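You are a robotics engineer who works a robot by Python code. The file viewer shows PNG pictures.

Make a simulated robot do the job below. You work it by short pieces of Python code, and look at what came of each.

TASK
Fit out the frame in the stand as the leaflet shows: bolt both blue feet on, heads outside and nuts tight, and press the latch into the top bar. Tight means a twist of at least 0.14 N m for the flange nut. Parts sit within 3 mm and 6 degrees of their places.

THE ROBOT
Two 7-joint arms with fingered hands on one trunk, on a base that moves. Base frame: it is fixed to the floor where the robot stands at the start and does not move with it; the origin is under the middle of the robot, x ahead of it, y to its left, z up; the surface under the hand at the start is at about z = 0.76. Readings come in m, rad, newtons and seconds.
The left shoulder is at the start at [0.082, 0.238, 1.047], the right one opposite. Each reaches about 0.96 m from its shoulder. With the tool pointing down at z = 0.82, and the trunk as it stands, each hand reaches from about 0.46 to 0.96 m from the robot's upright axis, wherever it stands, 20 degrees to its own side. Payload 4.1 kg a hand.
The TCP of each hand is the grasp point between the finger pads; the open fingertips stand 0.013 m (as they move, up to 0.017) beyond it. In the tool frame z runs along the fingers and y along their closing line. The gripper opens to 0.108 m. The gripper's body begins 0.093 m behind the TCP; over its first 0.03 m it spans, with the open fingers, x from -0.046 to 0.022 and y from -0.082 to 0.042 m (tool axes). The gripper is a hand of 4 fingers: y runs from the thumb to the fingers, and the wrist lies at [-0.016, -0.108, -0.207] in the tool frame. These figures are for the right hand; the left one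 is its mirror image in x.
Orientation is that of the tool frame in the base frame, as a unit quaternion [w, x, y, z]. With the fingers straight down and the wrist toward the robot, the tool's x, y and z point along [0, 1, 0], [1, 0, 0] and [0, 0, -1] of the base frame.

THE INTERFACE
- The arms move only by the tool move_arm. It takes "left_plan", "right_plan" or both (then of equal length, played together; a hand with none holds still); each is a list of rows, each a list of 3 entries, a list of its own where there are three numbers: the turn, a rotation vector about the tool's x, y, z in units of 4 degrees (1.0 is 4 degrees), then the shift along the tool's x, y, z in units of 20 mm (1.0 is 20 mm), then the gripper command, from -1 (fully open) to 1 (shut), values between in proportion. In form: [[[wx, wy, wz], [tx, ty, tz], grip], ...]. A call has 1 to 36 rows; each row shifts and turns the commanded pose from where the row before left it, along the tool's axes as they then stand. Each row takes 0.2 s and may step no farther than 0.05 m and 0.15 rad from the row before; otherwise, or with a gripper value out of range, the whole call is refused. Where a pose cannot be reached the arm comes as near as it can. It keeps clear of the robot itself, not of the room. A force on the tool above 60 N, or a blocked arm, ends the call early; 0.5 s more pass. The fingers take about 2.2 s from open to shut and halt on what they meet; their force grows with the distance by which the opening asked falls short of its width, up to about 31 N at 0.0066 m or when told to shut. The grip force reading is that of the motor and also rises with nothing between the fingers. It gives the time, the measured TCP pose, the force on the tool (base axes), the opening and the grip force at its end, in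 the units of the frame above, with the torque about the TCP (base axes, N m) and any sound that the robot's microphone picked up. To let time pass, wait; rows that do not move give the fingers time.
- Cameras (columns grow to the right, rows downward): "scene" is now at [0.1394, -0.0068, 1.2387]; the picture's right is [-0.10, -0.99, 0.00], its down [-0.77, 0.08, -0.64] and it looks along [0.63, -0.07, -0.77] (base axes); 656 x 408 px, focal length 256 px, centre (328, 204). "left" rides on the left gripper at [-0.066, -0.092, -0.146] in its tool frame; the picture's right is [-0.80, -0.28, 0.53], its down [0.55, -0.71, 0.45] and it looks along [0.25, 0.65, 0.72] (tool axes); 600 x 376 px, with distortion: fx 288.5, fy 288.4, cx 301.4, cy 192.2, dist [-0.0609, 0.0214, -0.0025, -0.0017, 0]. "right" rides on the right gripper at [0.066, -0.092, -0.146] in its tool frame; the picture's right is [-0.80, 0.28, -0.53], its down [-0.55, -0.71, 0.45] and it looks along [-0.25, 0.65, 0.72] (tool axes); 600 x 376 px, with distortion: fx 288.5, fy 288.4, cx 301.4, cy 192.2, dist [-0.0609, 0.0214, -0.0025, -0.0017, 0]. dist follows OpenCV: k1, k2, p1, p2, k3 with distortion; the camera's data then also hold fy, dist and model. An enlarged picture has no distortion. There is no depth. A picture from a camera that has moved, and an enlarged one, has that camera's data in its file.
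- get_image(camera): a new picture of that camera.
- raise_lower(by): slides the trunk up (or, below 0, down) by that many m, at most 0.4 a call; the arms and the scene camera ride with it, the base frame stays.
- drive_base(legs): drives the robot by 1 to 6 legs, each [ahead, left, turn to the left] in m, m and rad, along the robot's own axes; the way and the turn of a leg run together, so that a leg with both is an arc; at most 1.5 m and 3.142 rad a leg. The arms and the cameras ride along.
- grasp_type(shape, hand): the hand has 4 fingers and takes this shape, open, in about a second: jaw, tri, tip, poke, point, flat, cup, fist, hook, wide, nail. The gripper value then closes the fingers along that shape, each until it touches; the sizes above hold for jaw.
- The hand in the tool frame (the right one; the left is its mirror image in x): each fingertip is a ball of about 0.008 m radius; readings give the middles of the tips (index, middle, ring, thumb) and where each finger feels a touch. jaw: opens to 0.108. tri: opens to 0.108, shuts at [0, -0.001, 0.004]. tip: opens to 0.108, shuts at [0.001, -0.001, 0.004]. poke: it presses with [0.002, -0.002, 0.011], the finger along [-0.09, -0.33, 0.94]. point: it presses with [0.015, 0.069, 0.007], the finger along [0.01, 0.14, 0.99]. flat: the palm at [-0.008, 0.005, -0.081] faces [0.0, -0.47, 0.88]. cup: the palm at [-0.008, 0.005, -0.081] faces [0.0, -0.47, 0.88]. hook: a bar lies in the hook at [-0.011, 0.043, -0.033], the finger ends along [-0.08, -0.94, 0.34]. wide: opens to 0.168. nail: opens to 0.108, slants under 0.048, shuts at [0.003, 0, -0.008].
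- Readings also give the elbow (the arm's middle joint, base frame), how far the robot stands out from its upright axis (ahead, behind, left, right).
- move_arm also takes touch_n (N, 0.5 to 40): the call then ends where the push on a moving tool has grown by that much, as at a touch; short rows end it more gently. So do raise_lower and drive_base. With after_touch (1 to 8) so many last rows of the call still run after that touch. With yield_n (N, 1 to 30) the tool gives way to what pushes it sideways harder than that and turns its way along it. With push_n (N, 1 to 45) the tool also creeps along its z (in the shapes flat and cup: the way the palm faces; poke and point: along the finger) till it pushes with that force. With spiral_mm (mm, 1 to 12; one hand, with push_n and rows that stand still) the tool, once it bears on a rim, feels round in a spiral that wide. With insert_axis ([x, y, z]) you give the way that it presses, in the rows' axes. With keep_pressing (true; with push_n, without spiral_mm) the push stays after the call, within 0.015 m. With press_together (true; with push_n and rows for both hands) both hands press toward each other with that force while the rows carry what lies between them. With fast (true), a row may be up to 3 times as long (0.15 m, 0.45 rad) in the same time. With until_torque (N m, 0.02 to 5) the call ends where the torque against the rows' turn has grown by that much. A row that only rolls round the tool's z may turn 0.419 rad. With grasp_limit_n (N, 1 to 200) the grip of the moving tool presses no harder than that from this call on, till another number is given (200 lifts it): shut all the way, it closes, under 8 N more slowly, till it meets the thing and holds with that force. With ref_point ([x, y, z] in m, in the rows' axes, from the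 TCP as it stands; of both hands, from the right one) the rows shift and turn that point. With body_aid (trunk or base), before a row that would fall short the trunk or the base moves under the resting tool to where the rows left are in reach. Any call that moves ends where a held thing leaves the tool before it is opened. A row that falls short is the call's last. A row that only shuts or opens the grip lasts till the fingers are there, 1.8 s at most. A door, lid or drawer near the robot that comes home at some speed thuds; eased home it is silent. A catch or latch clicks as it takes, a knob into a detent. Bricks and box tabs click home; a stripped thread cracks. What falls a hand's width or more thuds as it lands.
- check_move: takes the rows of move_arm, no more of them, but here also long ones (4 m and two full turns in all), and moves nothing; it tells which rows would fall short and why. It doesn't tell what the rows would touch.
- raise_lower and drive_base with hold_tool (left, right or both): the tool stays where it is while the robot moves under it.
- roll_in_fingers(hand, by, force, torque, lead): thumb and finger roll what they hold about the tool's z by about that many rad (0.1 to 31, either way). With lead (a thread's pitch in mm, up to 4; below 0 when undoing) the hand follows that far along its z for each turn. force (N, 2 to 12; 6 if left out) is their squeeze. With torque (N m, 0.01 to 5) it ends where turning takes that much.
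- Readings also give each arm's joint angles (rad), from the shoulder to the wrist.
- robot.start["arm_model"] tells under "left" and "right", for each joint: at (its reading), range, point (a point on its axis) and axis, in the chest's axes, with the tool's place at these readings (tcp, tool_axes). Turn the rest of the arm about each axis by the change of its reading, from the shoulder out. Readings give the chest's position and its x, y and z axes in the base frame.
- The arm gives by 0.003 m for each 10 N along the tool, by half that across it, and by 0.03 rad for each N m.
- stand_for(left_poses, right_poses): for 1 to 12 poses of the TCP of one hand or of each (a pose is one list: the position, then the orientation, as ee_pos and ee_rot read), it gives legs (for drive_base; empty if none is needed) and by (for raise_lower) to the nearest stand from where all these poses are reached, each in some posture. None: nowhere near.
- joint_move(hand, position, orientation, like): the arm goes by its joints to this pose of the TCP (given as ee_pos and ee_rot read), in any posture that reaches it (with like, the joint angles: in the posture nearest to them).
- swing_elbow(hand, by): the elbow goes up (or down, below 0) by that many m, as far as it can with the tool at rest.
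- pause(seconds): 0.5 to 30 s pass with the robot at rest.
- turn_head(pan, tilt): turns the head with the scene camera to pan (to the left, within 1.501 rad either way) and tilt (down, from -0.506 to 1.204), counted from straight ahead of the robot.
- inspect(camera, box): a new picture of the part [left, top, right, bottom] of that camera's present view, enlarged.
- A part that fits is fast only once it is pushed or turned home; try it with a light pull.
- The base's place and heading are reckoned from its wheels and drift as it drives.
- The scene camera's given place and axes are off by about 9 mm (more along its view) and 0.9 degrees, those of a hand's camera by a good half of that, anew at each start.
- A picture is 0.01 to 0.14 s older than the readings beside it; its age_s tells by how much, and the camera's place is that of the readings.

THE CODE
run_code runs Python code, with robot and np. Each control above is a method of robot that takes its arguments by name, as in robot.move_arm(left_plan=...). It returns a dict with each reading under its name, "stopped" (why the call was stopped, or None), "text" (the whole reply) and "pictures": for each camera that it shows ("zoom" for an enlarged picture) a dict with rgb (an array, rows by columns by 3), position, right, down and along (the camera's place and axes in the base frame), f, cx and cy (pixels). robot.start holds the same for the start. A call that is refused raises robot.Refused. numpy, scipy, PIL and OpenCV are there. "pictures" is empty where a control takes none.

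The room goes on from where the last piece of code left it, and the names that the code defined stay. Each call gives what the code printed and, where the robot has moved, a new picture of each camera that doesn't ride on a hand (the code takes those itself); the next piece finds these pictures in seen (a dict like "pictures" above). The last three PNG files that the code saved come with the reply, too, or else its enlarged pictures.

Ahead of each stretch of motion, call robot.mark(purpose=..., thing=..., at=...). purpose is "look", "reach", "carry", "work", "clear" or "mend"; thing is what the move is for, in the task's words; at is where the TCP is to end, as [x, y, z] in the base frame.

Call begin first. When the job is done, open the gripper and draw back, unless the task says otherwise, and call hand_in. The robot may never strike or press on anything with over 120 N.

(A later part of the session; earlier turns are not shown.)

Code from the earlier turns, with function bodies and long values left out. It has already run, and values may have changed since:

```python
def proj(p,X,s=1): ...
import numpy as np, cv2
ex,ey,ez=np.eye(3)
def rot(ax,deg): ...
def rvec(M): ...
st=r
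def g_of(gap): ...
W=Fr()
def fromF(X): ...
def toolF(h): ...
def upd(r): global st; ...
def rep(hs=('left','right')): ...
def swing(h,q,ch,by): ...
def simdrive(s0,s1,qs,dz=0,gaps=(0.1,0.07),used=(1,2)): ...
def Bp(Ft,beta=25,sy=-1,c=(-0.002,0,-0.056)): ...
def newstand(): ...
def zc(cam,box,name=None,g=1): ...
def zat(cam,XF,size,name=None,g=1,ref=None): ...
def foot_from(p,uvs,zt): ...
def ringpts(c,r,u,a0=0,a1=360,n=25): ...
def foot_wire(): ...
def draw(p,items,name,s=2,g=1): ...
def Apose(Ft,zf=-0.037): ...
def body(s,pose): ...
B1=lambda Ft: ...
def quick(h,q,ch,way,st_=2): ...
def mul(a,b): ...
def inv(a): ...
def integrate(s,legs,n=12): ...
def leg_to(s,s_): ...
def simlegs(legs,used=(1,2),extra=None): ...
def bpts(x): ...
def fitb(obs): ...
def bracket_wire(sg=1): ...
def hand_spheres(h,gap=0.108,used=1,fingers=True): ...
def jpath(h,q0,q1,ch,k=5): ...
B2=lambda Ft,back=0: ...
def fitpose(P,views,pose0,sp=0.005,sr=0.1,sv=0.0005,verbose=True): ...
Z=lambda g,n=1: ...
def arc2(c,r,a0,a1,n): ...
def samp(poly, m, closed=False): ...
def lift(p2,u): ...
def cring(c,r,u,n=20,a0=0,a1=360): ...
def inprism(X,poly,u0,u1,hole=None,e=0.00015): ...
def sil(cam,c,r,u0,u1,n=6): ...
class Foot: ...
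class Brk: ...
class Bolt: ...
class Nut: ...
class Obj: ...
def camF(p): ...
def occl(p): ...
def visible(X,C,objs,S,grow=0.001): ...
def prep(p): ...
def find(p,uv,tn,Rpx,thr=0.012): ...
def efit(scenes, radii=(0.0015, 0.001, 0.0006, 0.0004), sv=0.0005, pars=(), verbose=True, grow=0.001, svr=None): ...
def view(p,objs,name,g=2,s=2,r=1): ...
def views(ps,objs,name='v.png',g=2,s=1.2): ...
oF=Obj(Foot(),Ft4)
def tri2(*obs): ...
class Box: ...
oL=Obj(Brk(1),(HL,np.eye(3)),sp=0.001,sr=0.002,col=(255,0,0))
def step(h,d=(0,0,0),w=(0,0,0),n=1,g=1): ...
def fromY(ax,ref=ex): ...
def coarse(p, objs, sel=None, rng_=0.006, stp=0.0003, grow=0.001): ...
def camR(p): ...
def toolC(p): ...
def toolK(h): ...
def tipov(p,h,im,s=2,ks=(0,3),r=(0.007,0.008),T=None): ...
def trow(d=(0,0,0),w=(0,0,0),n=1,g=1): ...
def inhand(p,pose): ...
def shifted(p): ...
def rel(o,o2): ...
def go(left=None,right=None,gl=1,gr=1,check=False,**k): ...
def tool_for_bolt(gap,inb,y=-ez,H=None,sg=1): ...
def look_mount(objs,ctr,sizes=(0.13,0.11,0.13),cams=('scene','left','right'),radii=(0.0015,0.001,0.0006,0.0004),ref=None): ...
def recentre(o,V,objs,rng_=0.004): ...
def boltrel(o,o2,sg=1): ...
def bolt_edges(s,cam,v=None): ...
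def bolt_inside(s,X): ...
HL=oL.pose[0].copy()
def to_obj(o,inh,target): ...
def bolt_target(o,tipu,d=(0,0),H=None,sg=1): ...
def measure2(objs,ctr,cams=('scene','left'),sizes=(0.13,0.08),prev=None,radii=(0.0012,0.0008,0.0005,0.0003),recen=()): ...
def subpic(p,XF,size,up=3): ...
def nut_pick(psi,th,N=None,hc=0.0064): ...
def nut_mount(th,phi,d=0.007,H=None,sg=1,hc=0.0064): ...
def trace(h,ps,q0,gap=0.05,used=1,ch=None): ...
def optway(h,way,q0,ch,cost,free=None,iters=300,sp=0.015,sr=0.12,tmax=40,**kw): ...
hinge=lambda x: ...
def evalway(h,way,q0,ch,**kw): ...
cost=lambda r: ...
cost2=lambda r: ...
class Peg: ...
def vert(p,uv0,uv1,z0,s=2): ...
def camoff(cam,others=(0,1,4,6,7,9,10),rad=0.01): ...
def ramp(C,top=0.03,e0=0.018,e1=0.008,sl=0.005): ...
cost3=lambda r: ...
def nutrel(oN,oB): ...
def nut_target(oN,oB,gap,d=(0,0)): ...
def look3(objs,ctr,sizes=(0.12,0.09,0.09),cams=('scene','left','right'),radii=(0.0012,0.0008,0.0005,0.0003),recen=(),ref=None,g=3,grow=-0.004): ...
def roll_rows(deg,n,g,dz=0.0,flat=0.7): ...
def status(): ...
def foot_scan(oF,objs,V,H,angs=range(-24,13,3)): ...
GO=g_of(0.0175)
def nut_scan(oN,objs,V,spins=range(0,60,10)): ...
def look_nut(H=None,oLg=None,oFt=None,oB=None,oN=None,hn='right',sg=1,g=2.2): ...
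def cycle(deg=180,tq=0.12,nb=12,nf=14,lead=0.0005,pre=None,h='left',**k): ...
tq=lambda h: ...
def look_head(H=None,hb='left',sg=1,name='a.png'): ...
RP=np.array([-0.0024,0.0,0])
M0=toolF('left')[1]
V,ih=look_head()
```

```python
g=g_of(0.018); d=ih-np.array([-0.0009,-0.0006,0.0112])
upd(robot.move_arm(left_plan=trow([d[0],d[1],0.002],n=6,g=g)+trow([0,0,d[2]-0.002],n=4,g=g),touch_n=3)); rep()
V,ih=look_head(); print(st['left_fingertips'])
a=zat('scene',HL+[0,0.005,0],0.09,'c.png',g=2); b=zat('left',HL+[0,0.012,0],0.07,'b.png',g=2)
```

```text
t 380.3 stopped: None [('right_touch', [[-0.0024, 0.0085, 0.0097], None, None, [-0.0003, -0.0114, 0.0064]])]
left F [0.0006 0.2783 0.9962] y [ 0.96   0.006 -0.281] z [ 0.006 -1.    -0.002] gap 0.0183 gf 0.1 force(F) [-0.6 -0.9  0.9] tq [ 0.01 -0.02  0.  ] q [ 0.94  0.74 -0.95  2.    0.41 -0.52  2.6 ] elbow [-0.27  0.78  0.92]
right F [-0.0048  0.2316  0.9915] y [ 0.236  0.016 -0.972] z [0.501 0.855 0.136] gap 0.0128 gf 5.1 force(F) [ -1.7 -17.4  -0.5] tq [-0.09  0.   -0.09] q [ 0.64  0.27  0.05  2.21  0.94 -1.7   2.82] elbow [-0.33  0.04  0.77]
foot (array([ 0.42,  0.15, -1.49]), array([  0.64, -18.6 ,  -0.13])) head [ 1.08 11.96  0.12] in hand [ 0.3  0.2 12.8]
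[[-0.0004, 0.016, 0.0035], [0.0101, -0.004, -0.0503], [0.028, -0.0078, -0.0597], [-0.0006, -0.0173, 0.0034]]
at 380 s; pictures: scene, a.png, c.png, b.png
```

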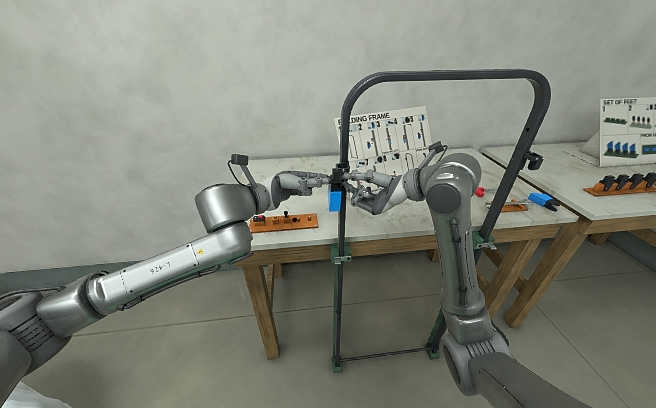

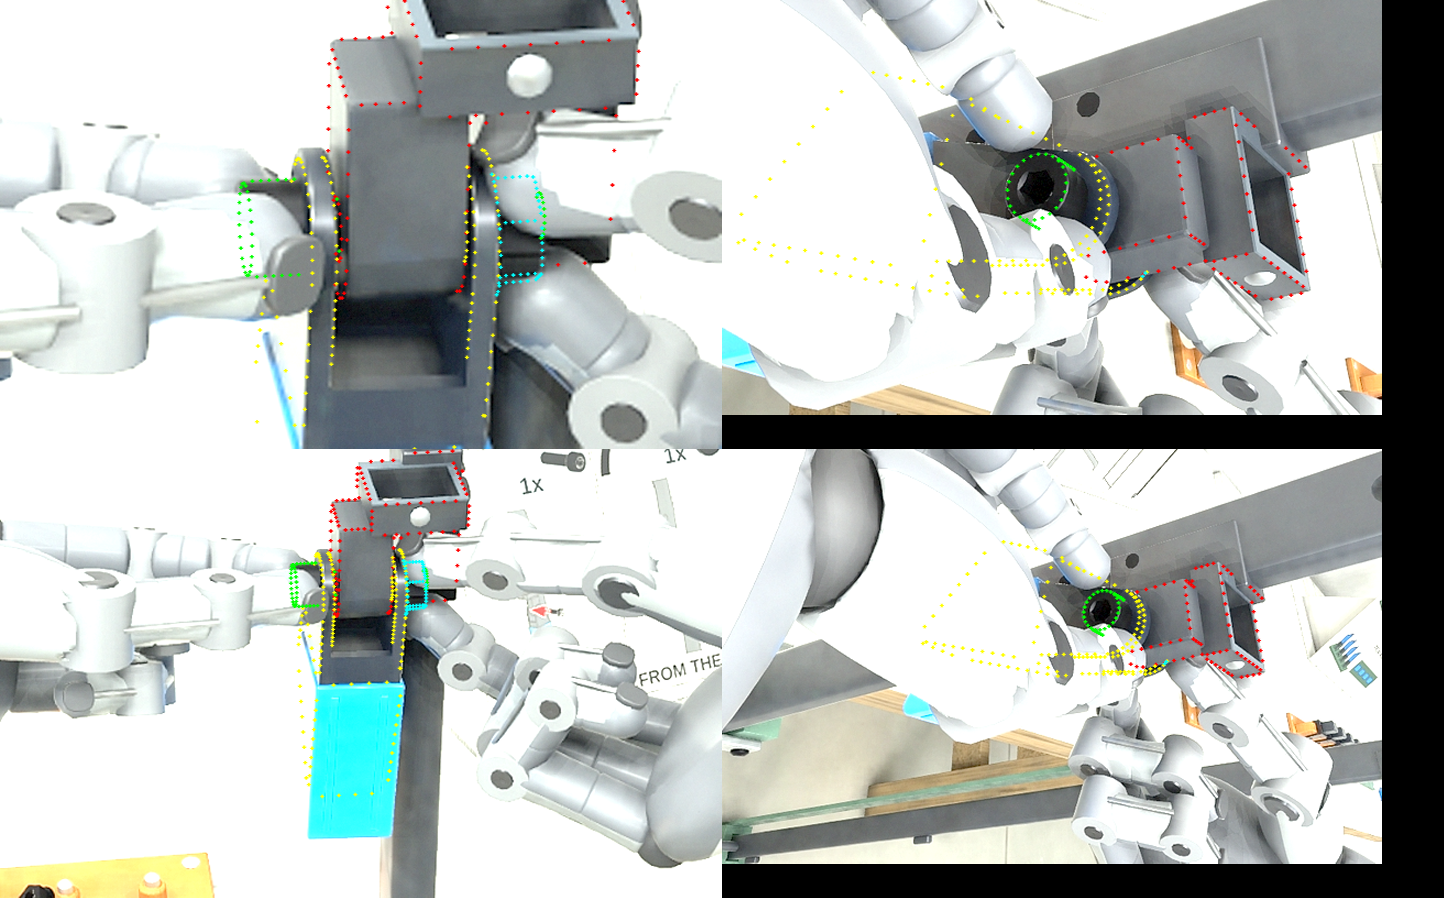

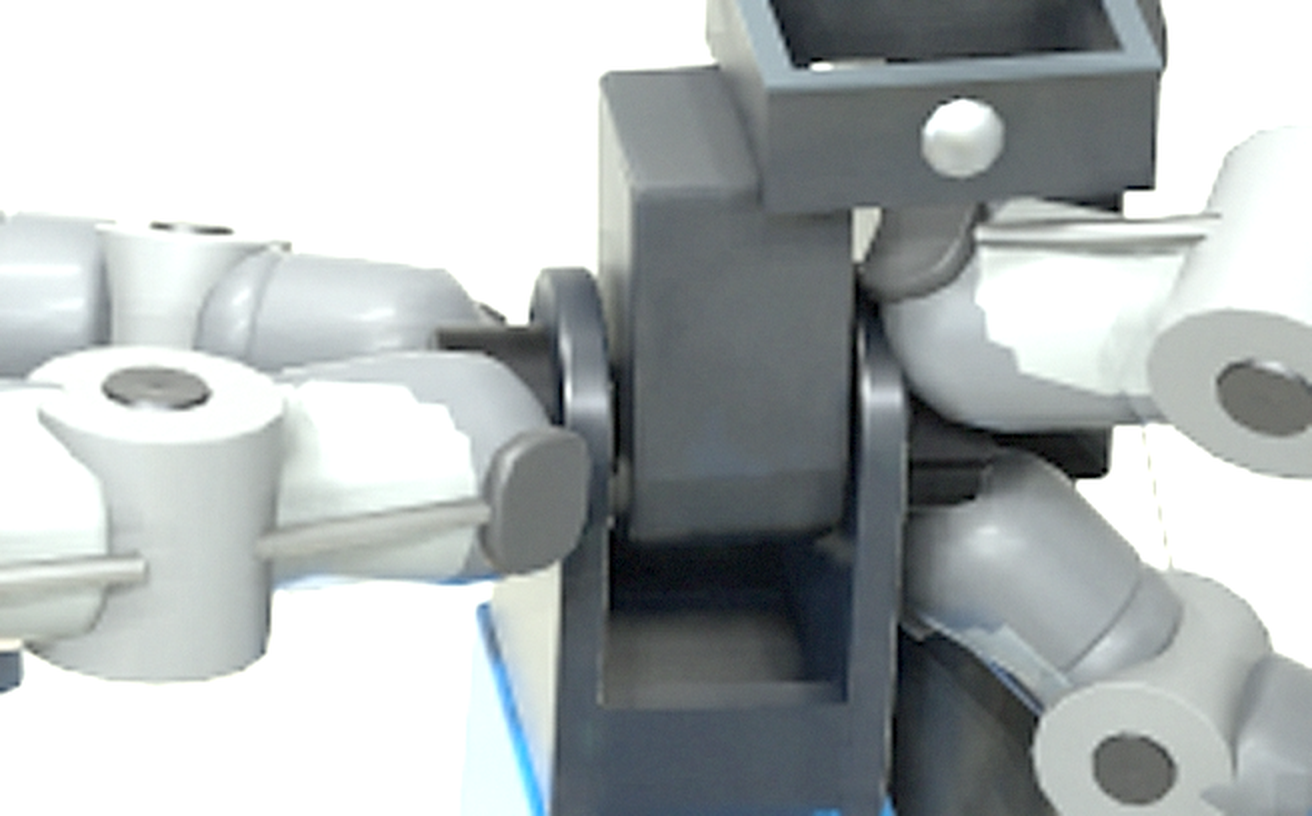

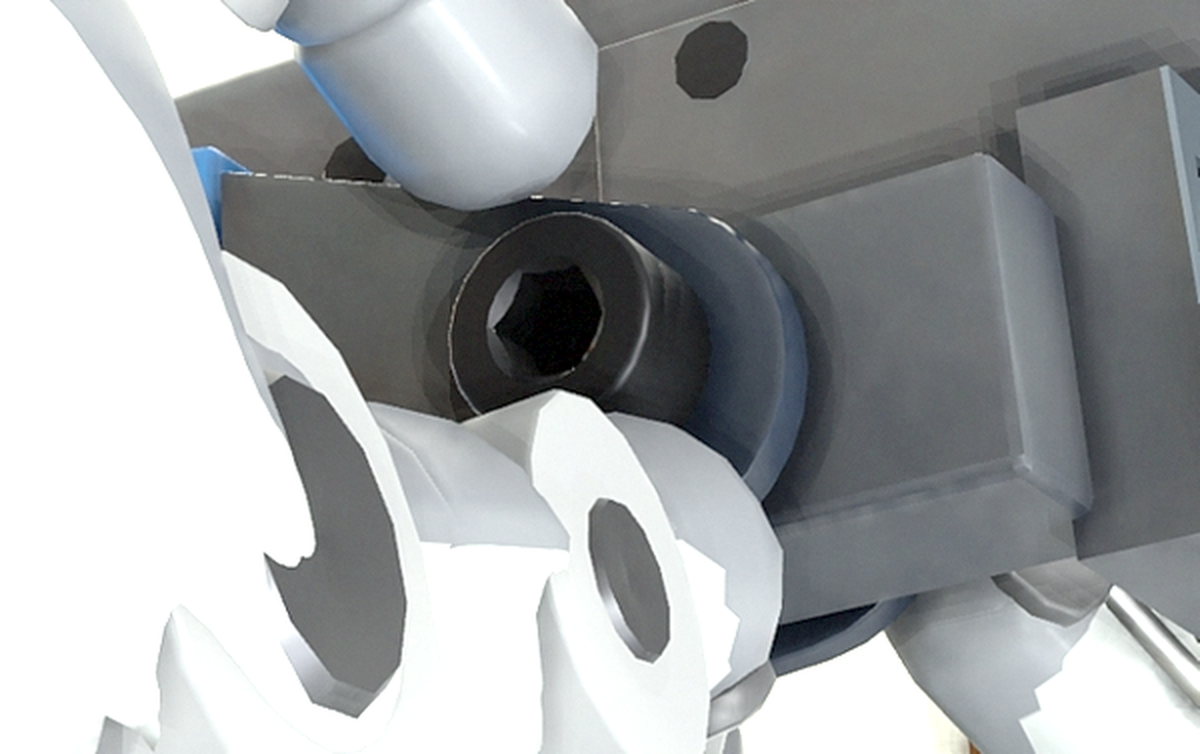

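```python
import inspect as _i
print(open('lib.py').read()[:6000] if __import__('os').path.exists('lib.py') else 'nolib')
print({k:v for k,v in st.items() if k not in ('text','pictures')})
V,ih=look_head()
```

```text
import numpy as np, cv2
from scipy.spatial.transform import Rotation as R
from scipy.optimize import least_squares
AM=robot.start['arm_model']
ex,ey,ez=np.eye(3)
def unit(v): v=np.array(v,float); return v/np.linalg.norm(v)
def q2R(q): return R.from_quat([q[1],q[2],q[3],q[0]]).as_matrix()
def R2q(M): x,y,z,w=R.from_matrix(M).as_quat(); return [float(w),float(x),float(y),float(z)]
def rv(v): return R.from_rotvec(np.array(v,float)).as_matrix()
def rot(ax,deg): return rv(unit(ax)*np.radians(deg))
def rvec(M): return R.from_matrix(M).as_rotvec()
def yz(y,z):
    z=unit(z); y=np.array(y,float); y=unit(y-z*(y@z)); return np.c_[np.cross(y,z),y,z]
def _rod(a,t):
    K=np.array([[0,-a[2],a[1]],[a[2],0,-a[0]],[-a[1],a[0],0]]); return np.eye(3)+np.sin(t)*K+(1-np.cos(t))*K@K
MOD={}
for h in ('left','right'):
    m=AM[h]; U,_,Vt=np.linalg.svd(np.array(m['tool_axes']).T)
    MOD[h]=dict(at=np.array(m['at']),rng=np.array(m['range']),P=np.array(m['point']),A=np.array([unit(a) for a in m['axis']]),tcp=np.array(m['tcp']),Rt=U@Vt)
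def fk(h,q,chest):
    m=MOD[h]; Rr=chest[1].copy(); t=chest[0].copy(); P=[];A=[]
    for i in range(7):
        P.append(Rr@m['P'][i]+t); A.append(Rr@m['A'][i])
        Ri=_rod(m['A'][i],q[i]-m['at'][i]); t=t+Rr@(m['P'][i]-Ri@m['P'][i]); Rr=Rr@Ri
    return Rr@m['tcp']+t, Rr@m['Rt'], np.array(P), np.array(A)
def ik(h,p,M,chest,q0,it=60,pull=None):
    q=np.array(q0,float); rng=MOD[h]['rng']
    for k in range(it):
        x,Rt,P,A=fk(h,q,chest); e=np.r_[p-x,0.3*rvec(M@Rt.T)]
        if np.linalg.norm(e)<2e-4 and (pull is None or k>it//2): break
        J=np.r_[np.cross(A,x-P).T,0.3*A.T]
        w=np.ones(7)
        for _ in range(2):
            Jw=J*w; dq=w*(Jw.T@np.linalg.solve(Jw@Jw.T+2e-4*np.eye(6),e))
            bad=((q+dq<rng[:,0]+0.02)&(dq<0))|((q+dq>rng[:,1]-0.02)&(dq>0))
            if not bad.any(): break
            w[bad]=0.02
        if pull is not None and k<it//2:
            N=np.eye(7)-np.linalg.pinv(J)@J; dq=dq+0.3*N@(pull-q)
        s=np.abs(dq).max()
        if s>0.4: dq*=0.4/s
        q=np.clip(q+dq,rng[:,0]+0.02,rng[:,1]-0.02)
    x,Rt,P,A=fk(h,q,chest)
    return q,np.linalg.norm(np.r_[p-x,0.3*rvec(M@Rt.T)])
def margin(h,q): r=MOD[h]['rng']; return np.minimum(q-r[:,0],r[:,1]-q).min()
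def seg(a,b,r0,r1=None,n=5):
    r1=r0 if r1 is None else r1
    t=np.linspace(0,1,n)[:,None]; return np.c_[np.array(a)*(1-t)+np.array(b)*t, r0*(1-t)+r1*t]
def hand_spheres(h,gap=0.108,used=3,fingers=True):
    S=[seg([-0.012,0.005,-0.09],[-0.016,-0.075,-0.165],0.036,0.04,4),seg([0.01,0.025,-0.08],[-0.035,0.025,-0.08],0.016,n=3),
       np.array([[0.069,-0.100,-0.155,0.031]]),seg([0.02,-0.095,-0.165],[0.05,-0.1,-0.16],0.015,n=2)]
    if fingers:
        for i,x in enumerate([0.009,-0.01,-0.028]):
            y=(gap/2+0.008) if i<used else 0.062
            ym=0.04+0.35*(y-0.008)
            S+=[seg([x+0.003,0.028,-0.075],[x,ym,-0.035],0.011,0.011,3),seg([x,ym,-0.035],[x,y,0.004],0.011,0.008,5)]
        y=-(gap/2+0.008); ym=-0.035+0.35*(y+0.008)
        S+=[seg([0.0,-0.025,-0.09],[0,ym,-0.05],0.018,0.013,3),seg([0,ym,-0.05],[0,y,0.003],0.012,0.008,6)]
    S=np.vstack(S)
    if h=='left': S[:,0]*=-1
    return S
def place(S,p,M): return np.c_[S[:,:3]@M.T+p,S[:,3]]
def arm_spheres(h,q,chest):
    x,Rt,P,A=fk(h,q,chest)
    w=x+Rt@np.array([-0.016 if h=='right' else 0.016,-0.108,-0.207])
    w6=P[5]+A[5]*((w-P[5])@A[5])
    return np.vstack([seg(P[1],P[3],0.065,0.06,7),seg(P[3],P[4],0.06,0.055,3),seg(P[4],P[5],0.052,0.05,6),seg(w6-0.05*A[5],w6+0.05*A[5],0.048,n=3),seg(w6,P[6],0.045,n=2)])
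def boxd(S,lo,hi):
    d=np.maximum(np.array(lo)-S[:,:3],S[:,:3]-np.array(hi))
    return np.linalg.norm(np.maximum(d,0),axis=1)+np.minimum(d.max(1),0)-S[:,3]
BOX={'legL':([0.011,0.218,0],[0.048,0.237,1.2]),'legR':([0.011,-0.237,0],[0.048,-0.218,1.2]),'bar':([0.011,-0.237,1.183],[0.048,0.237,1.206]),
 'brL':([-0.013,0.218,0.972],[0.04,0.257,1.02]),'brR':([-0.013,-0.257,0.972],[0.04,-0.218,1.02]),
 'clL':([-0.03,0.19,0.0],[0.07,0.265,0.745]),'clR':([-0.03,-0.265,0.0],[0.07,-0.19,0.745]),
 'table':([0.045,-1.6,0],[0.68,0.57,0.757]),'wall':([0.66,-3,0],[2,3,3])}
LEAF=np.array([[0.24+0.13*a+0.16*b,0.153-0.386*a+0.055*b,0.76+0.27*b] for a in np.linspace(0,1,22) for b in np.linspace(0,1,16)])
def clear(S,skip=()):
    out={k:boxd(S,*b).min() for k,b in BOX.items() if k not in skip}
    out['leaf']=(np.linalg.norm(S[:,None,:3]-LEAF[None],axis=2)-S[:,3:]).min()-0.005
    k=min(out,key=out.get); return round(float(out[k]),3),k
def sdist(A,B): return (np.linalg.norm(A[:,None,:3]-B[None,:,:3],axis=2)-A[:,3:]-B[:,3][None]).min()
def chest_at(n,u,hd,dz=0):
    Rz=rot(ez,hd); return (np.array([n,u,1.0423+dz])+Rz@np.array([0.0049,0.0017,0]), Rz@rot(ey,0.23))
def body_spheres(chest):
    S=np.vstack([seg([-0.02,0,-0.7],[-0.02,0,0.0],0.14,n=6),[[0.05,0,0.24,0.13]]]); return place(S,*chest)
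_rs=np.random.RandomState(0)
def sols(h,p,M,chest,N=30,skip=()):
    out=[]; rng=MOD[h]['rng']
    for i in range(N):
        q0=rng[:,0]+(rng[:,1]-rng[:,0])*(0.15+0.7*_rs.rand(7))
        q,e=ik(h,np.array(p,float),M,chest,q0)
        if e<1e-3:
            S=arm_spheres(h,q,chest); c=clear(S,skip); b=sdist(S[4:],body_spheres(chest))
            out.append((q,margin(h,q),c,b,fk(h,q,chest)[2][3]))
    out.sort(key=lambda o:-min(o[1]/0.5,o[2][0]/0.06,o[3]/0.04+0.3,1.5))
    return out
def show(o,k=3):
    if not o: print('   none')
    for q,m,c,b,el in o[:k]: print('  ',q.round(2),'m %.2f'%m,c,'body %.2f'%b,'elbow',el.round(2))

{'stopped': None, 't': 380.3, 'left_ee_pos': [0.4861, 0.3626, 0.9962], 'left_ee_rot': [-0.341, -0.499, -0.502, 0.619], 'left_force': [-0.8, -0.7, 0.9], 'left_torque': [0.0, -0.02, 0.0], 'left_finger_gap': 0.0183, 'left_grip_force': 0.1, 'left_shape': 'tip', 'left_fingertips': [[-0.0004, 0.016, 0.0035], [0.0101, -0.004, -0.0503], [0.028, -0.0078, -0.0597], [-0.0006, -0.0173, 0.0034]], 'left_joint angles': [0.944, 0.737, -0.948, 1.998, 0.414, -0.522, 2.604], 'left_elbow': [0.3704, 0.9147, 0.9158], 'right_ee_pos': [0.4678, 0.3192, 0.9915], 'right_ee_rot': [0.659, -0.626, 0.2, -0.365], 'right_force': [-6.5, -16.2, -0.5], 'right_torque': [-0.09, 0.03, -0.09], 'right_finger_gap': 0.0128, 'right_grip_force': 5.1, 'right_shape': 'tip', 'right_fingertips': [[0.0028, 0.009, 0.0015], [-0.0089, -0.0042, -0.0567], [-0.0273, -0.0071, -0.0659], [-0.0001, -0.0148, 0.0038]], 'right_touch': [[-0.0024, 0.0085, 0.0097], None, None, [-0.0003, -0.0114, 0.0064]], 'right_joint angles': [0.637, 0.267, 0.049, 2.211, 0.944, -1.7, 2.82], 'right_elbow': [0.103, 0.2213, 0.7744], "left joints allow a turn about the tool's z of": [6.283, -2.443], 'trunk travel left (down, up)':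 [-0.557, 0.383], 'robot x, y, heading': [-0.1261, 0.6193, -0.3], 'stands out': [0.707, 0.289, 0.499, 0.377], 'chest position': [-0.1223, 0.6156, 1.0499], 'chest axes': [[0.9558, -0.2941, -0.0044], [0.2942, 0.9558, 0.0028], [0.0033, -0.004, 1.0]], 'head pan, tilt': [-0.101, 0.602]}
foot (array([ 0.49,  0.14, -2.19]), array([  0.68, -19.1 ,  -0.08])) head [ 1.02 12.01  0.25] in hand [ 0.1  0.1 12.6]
at 380 s; pictures: a.png
```

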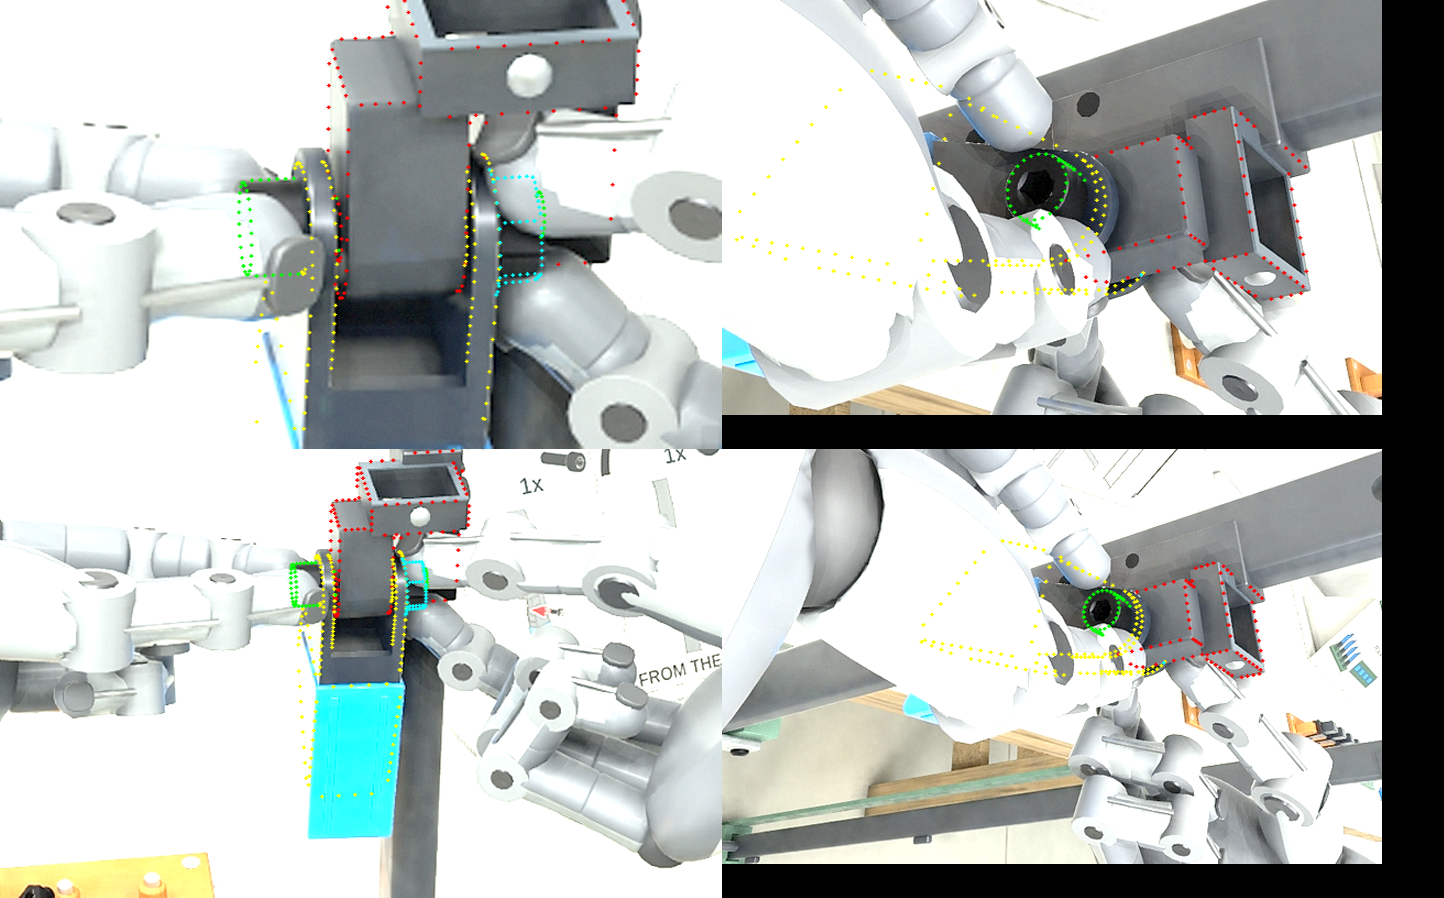

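```python
oF.pose=(oL.pose[0]+[-0.0007,0.0005,0.0001],rot(ey,-1.6))
robot.mark(purpose='work',thing='left bolt',at=fromF(HL+[0,0.0245,0]).tolist())
upd(robot.move_arm(left_plan=trow((0,0,0.001),n=1,g=g_of(0.018))+Z(1,2),grasp_limit_n=25))
def st2():
    for h in ('left','right'):
        print(h,'gap',st[h+'_finger_gap'],'grip',st[h+'_grip_force'],'F',(np.array(st[h+'_force'])@W.R).round(1),'T',(np.array(st[h+'_torque'])@W.R).round(3),'touch',st.get(h+'_touch'))
    print(st['t'],st['stopped'],[l for l in st['text'].split('\n') if 'ound' in l or 'icrophone' in l] if 'text' in st else '')
st2(); print(st['left_fingertips'])
```

```text
left gap 0.0083 grip 25.1 F [-0.   7.6  2.6] T [-0.056  0.015 -0.04 ] touch None
right gap 0.0129 grip 5.2 F [  0.2 -19.5   0.7] T [-0.052  0.037 -0.07 ] touch [[-0.0026, 0.0078, 0.008], None, None, [0.0001, -0.0105, 0.0072]]
381.9 None []
[[-0.0025, 0.0061, 0.0019], [0.0102, -0.0038, -0.0534], [0.0271, -0.008, -0.0631], [-0.0016, -0.005, 0.0007]]
at 382 s; pictures: scene
```

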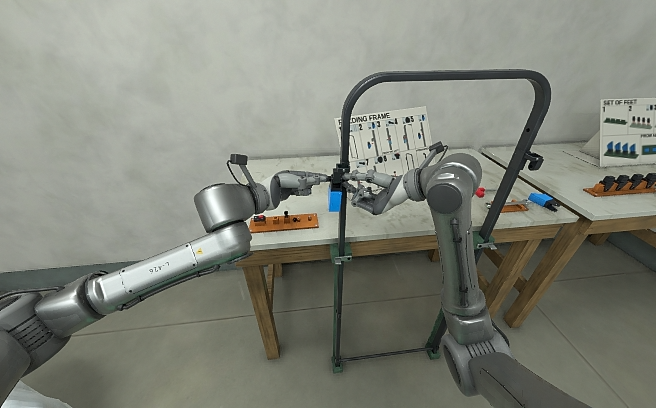

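```python
print(st['text'] if 'text' in st else None)
V=[zat('scene',HL+[0,0.008,0],0.08,name='a.png',g=2.0),zat('left',HL+[0,0.016,0],0.08,name='b.png',g=2.0)]
```

```text
t: 381.9
left_ee_pos: [0.4876, 0.3666, 0.9969]
left_ee_rot: [-0.341, -0.499, -0.502, 0.618]
left_force: [2.1, 7.3, 2.6]
left_mean force: [2.28, 6.51, 0.89]
left_torque: [-0.05, 0.03, -0.04]
left_finger_gap: 0.0083
left_grip_force: 25.1
left_shape: tip
left_fingertips: [[-0.0025, 0.0061, 0.0019], [0.0102, -0.0038, -0.0534], [0.0271, -0.008, -0.0631], [-0.0016, -0.005, 0.0007]]
left_joint angles: [0.942, 0.74, -0.946, 1.998, 0.414, -0.522, 2.602]
left_elbow: [0.3698, 0.9169, 0.9124]
right_ee_pos: [0.4676, 0.3192, 0.9915]
right_ee_rot: [0.66, -0.626, 0.2, -0.365]
right_force: [-5.3, -18.8, 0.7]
right_mean force: [-6.58, -18.21, 0.08]
right_torque: [-0.04, 0.05, -0.07]
right_finger_gap: 0.0129
right_grip_force: 5.2
right_shape: tip
right_fingertips: [[0.0028, 0.009, 0.0015], [-0.0089, -0.0042, -0.0567], [-0.0273, -0.0071, -0.0659], [0.0, -0.0152, 0.0029]]
right_touch: [[-0.0026, 0.0078, 0.008], -, -, [0.0001, -0.0105, 0.0072]]
right_joint angles: [0.635, 0.269, 0.052, 2.211, 0.948, -1.7, 2.819]
right_elbow: [0.103, 0.2222, 0.7768]
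left joints allow a turn about the tool's z of: [6.283, -2.443]
trunk travel left (down, up): [-0.557, 0.383]
robot x, y, heading: [-0.1261, 0.6193, -0.3]
stands out: [0.706, 0.289, 0.501, 0.377]
chest position: [-0.1235, 0.6171, 1.05]
chest axes: [[0.9558, -0.2939, -0.0042], [0.2939, 0.9558, 0.0017], [0.0035, -0.0029, 1.0]]
head pan, tilt: [-0.101, 0.602]
at 382 s; pictures: a.png, b.png
```

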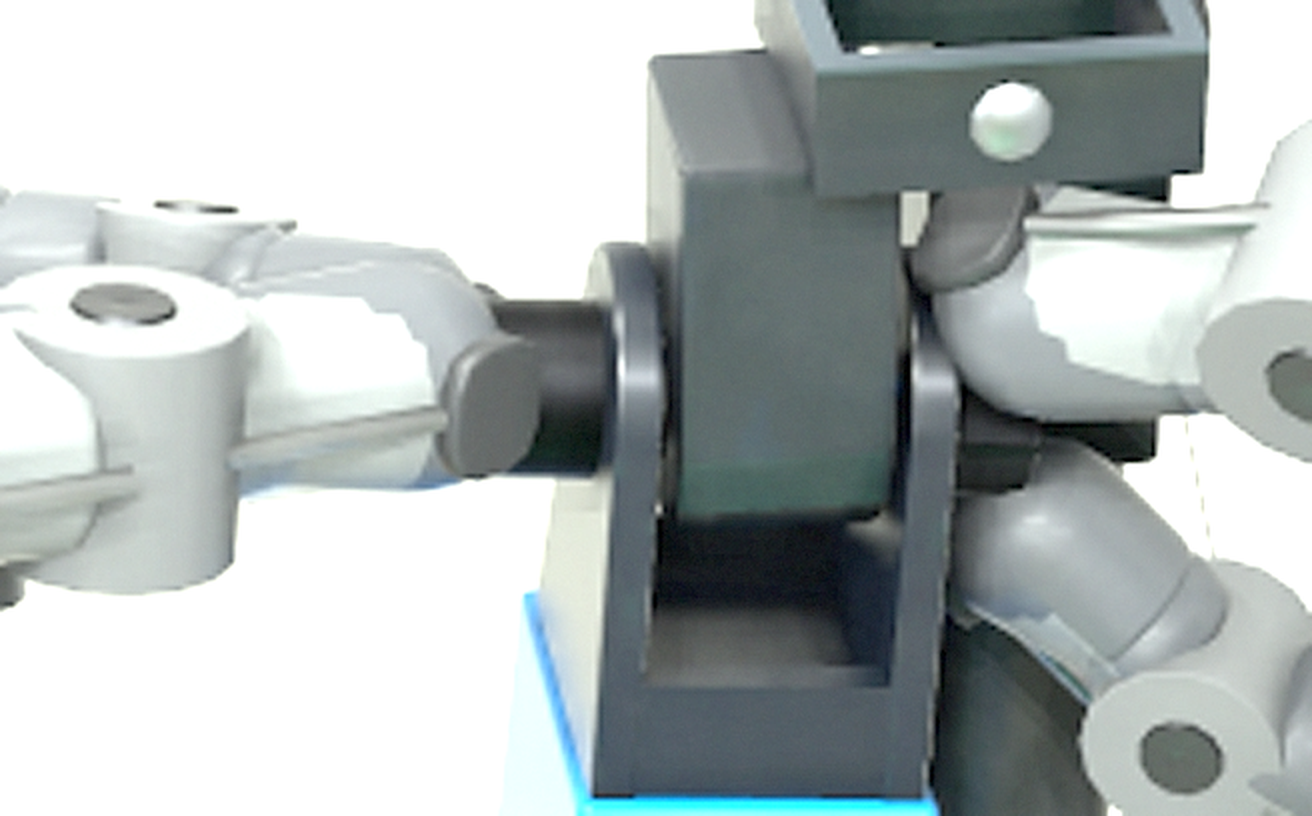

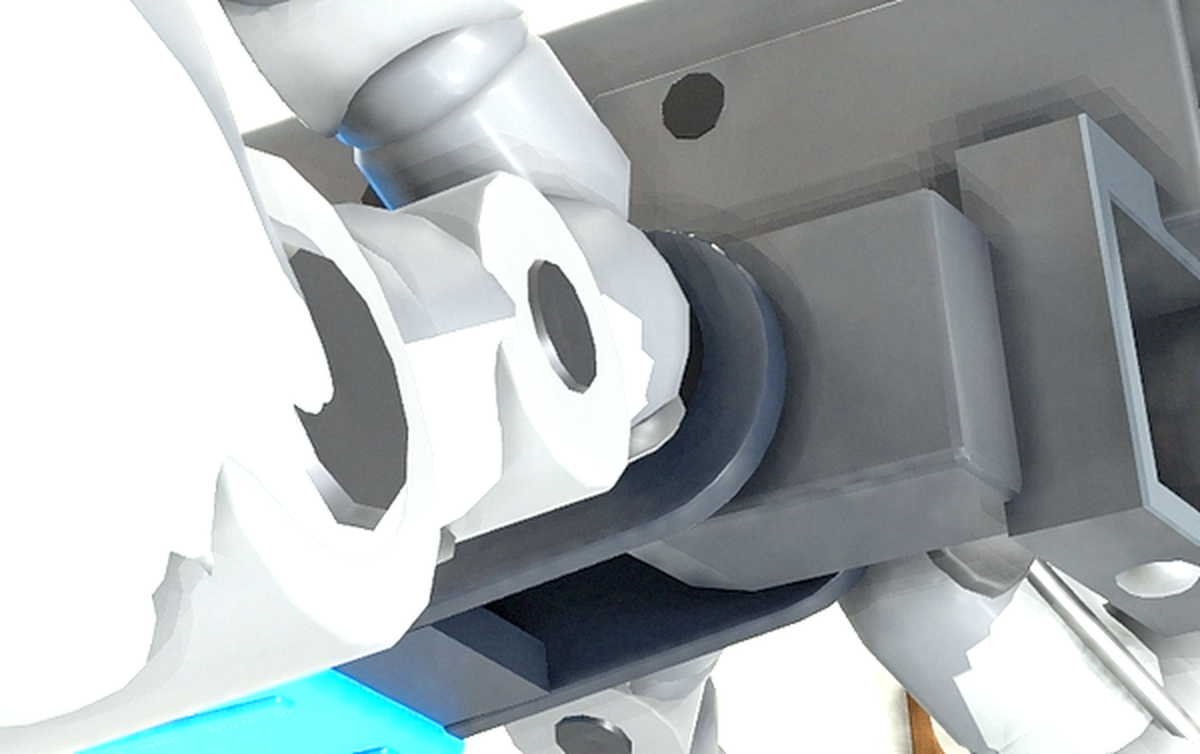

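```python
p=zat('left',HL+[0,0.02,0],0.10)
T=toolC(p); pc=camF(p)
im=np.clip((p['rgb']/255.)**0.9*255*1.2,0,255).astype(np.uint8).copy()
def circ(im,X,r,col):
    uv=proj(pc,X[None])[0]; d=(X-pc['position'])@pc['along']; cv2.circle(im,(int(uv[0]),int(uv[1])),int(r*pc['f']/d),col,1)
for t in (st['left_fingertips'][0],st['left_fingertips'][3]): circ(im,T[0]+T[1]@np.array(t),0.008,(255,0,0))
for t in ([-0.0005,0.0122,0.003],[-0.0005,-0.0122,0.003]): circ(im,T[0]+T[1]@np.array(t),0.008,(0,255,0))
cv2.imwrite('a.png',im[:,:,::-1])
```

```text
at 382 s; pictures: a.png
```

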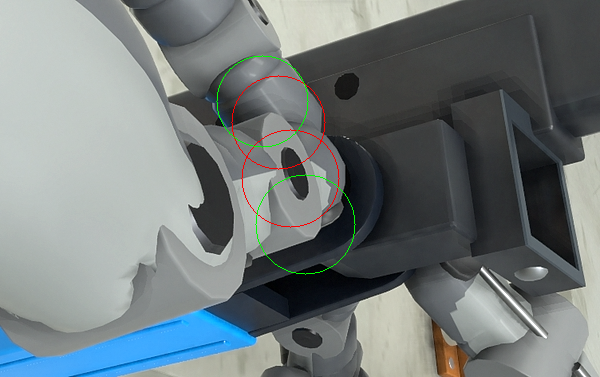

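```python
robot.mark(purpose='work',thing='left bolt',at=fromF(HL+[0,0.028,0]).tolist())
upd(robot.move_arm(left_plan=trow((0,0,0.006),n=3,g=1)+Z(1,2),right_plan=step('right',(0,0.003,0),n=3,g=1)+Z(1,2)))
st2(); print(st['left_fingertips'], st['left_mean force'], st['right_mean force'])
```

```text
left gap 0.007 grip 24.9 F [-2.1 19.8  4.7] T [-0.089 -0.016 -0.06 ] touch None
right gap 0.0134 grip 5.2 F [ -3.  -27.5   0.3] T [-0.063  0.002 -0.06 ] touch [[-0.0021, 0.0081, 0.0079], None, None, [-0.0014, -0.0127, 0.0081]]
383.4 None []
[[-0.0014, 0.0069, 0.0016], [0.0087, -0.0029, -0.0548], [0.0266, -0.0072, -0.0632], [-0.0025, -0.0042, 0.0003]] [4.33, 19.52, 5.38] [-10.46, -25.65, -0.12]
at 384 s; pictures: scene
```

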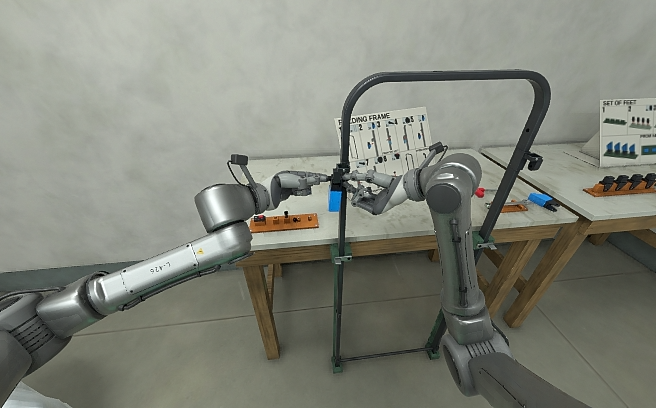

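```python
pre=[zat('scene',HL,0.08),zat('right',HL+[0,-0.015,0],0.08)]
M0=toolF('left')[1]
upd(robot.move_arm(left_plan=roll_rows(35,5,1),ref_point=[-0.0012,0.0003,0],until_torque=0.22))
print('turned',np.degrees(rvec(M0.T@toolF('left')[1])).round(1)); st2()
V=[zat('scene',HL+[0,0,-0.02],0.16,name='a.png',g=2.0)]
```

```text
turned [-0.1 -0.  35.1]
left gap 0.0056 grip 25.0 F [-5.4 24.   3.2] T [-0.044  0.081 -0.08 ] touch [None, None, None, [-0.0009, -0.002, 0.0065]]
right gap 0.0136 grip 4.9 F [ -2.7 -28.    0.5] T [-0.116 -0.065 -0.1  ] touch [[-0.002, 0.0077, 0.0092], None, None, [-0.0009, -0.012, 0.0069]]
385.5 None []
at 386 s; pictures: scene, a.png
```

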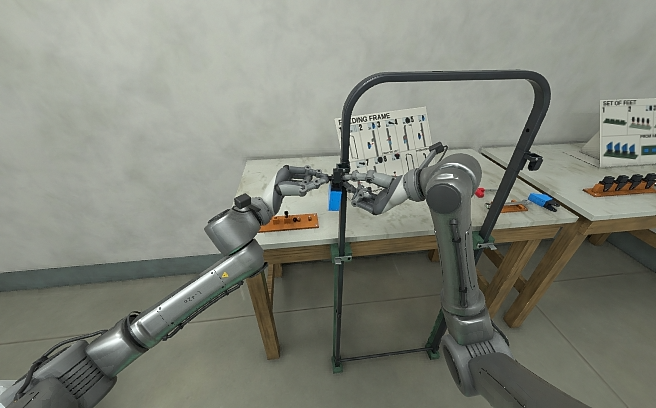

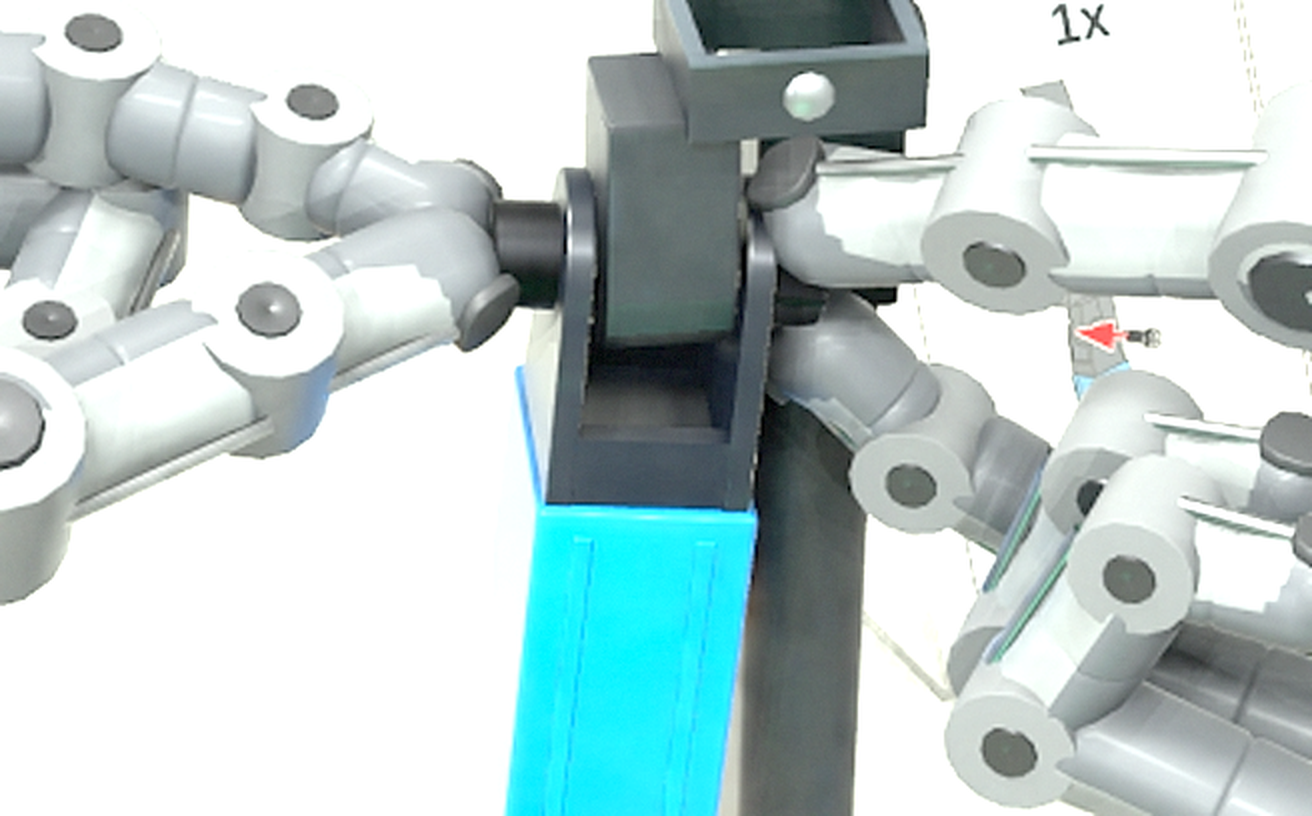

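```python
post=[zat('scene',HL,0.08),zat('right',HL+[0,-0.015,0],0.08)]
def gam(p,g=2.5): 
    a=p['rgb'].astype(float)/255; return (np.clip(a*g,0,1)**0.8*255).astype(np.uint8)
def sbs(ps,name='a.png',g=2.5,h=600):
    ims=[gam(p,g) for p in ps]; ims=[cv2.resize(i,(int(i.shape[1]*h/i.shape[0]),h),interpolation=cv2.INTER_CUBIC) for i in ims]; cv2.imwrite(name,np.hstack(ims)[:,:,::-1])
sbs([pre[0],post[0]],'a.png',3.0,450); sbs([pre[1],post[1]],'b.png',2.5,450)
print(robot.pause.__doc__ if False else '')
```

```text
at 386 s; pictures: a.png, b.png
```

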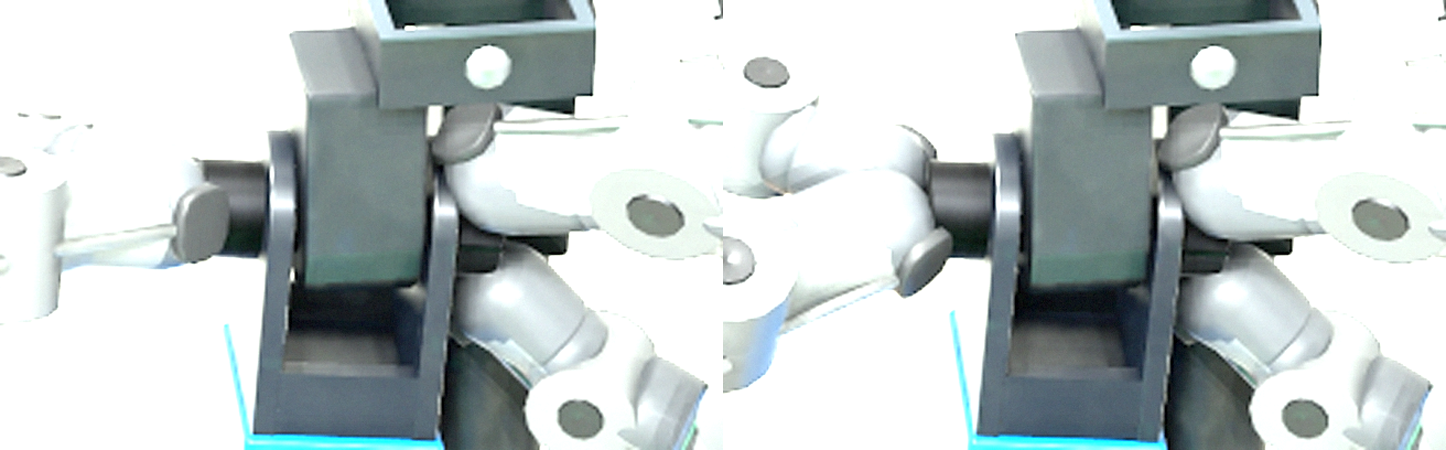

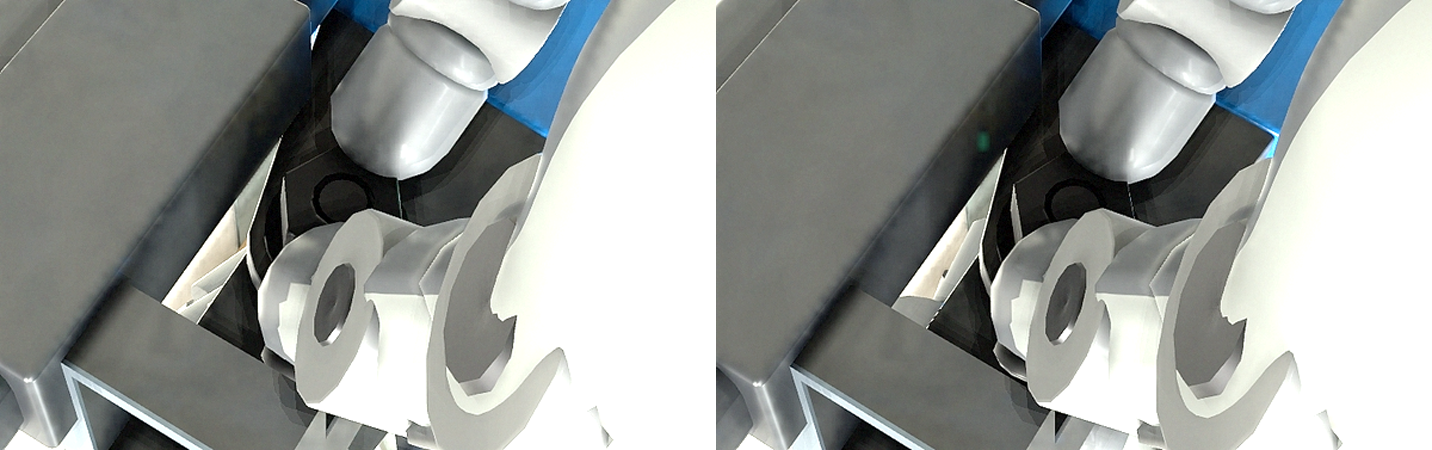

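```python
V0=V0_=None
robot.mark(purpose='work',thing='left bolt',at=fromF(HL+[0,0.0245,0]).tolist())
rows=trow((0,0,-0.0065),n=1,g=1)+Z(g_of(0.017),1)+roll_rows(-35,3,g_of(0.017))
upd(robot.move_arm(left_plan=rows,ref_point=[-0.0012,0.0003,0])); st2(); print(st['left_fingertips'])
V,ih=look_head()
sbs([V[1]],'b.png',3.0,800)
```

```text
left gap 0.0168 grip 0.1 F [-0.4  0.8  0.1] T [-0.022  0.004  0.   ] touch [[0.0042, 0.0173, 0.0119], None, None, None]
right gap 0.0131 grip 5.3 F [ -1.1 -23.6  -0.2] T [-0.129  0.014 -0.1  ] touch [[-0.0029, 0.0072, 0.0094], None, None, [-0.0001, -0.0102, 0.0054]]
387.7 None []
[[-0.0002, 0.0163, 0.004], [0.0094, -0.0059, -0.0518], [0.0271, -0.0073, -0.0602], [-0.0001, -0.0168, 0.0046]]
foot (array([ 0.84,  0.16, -1.38]), array([  0.13, -18.68,  -0.42])) head [ 1.2  11.85 -0.09] in hand [-0.9  1.4 12.9]
at 388 s; pictures: scene, a.png, b.png
```

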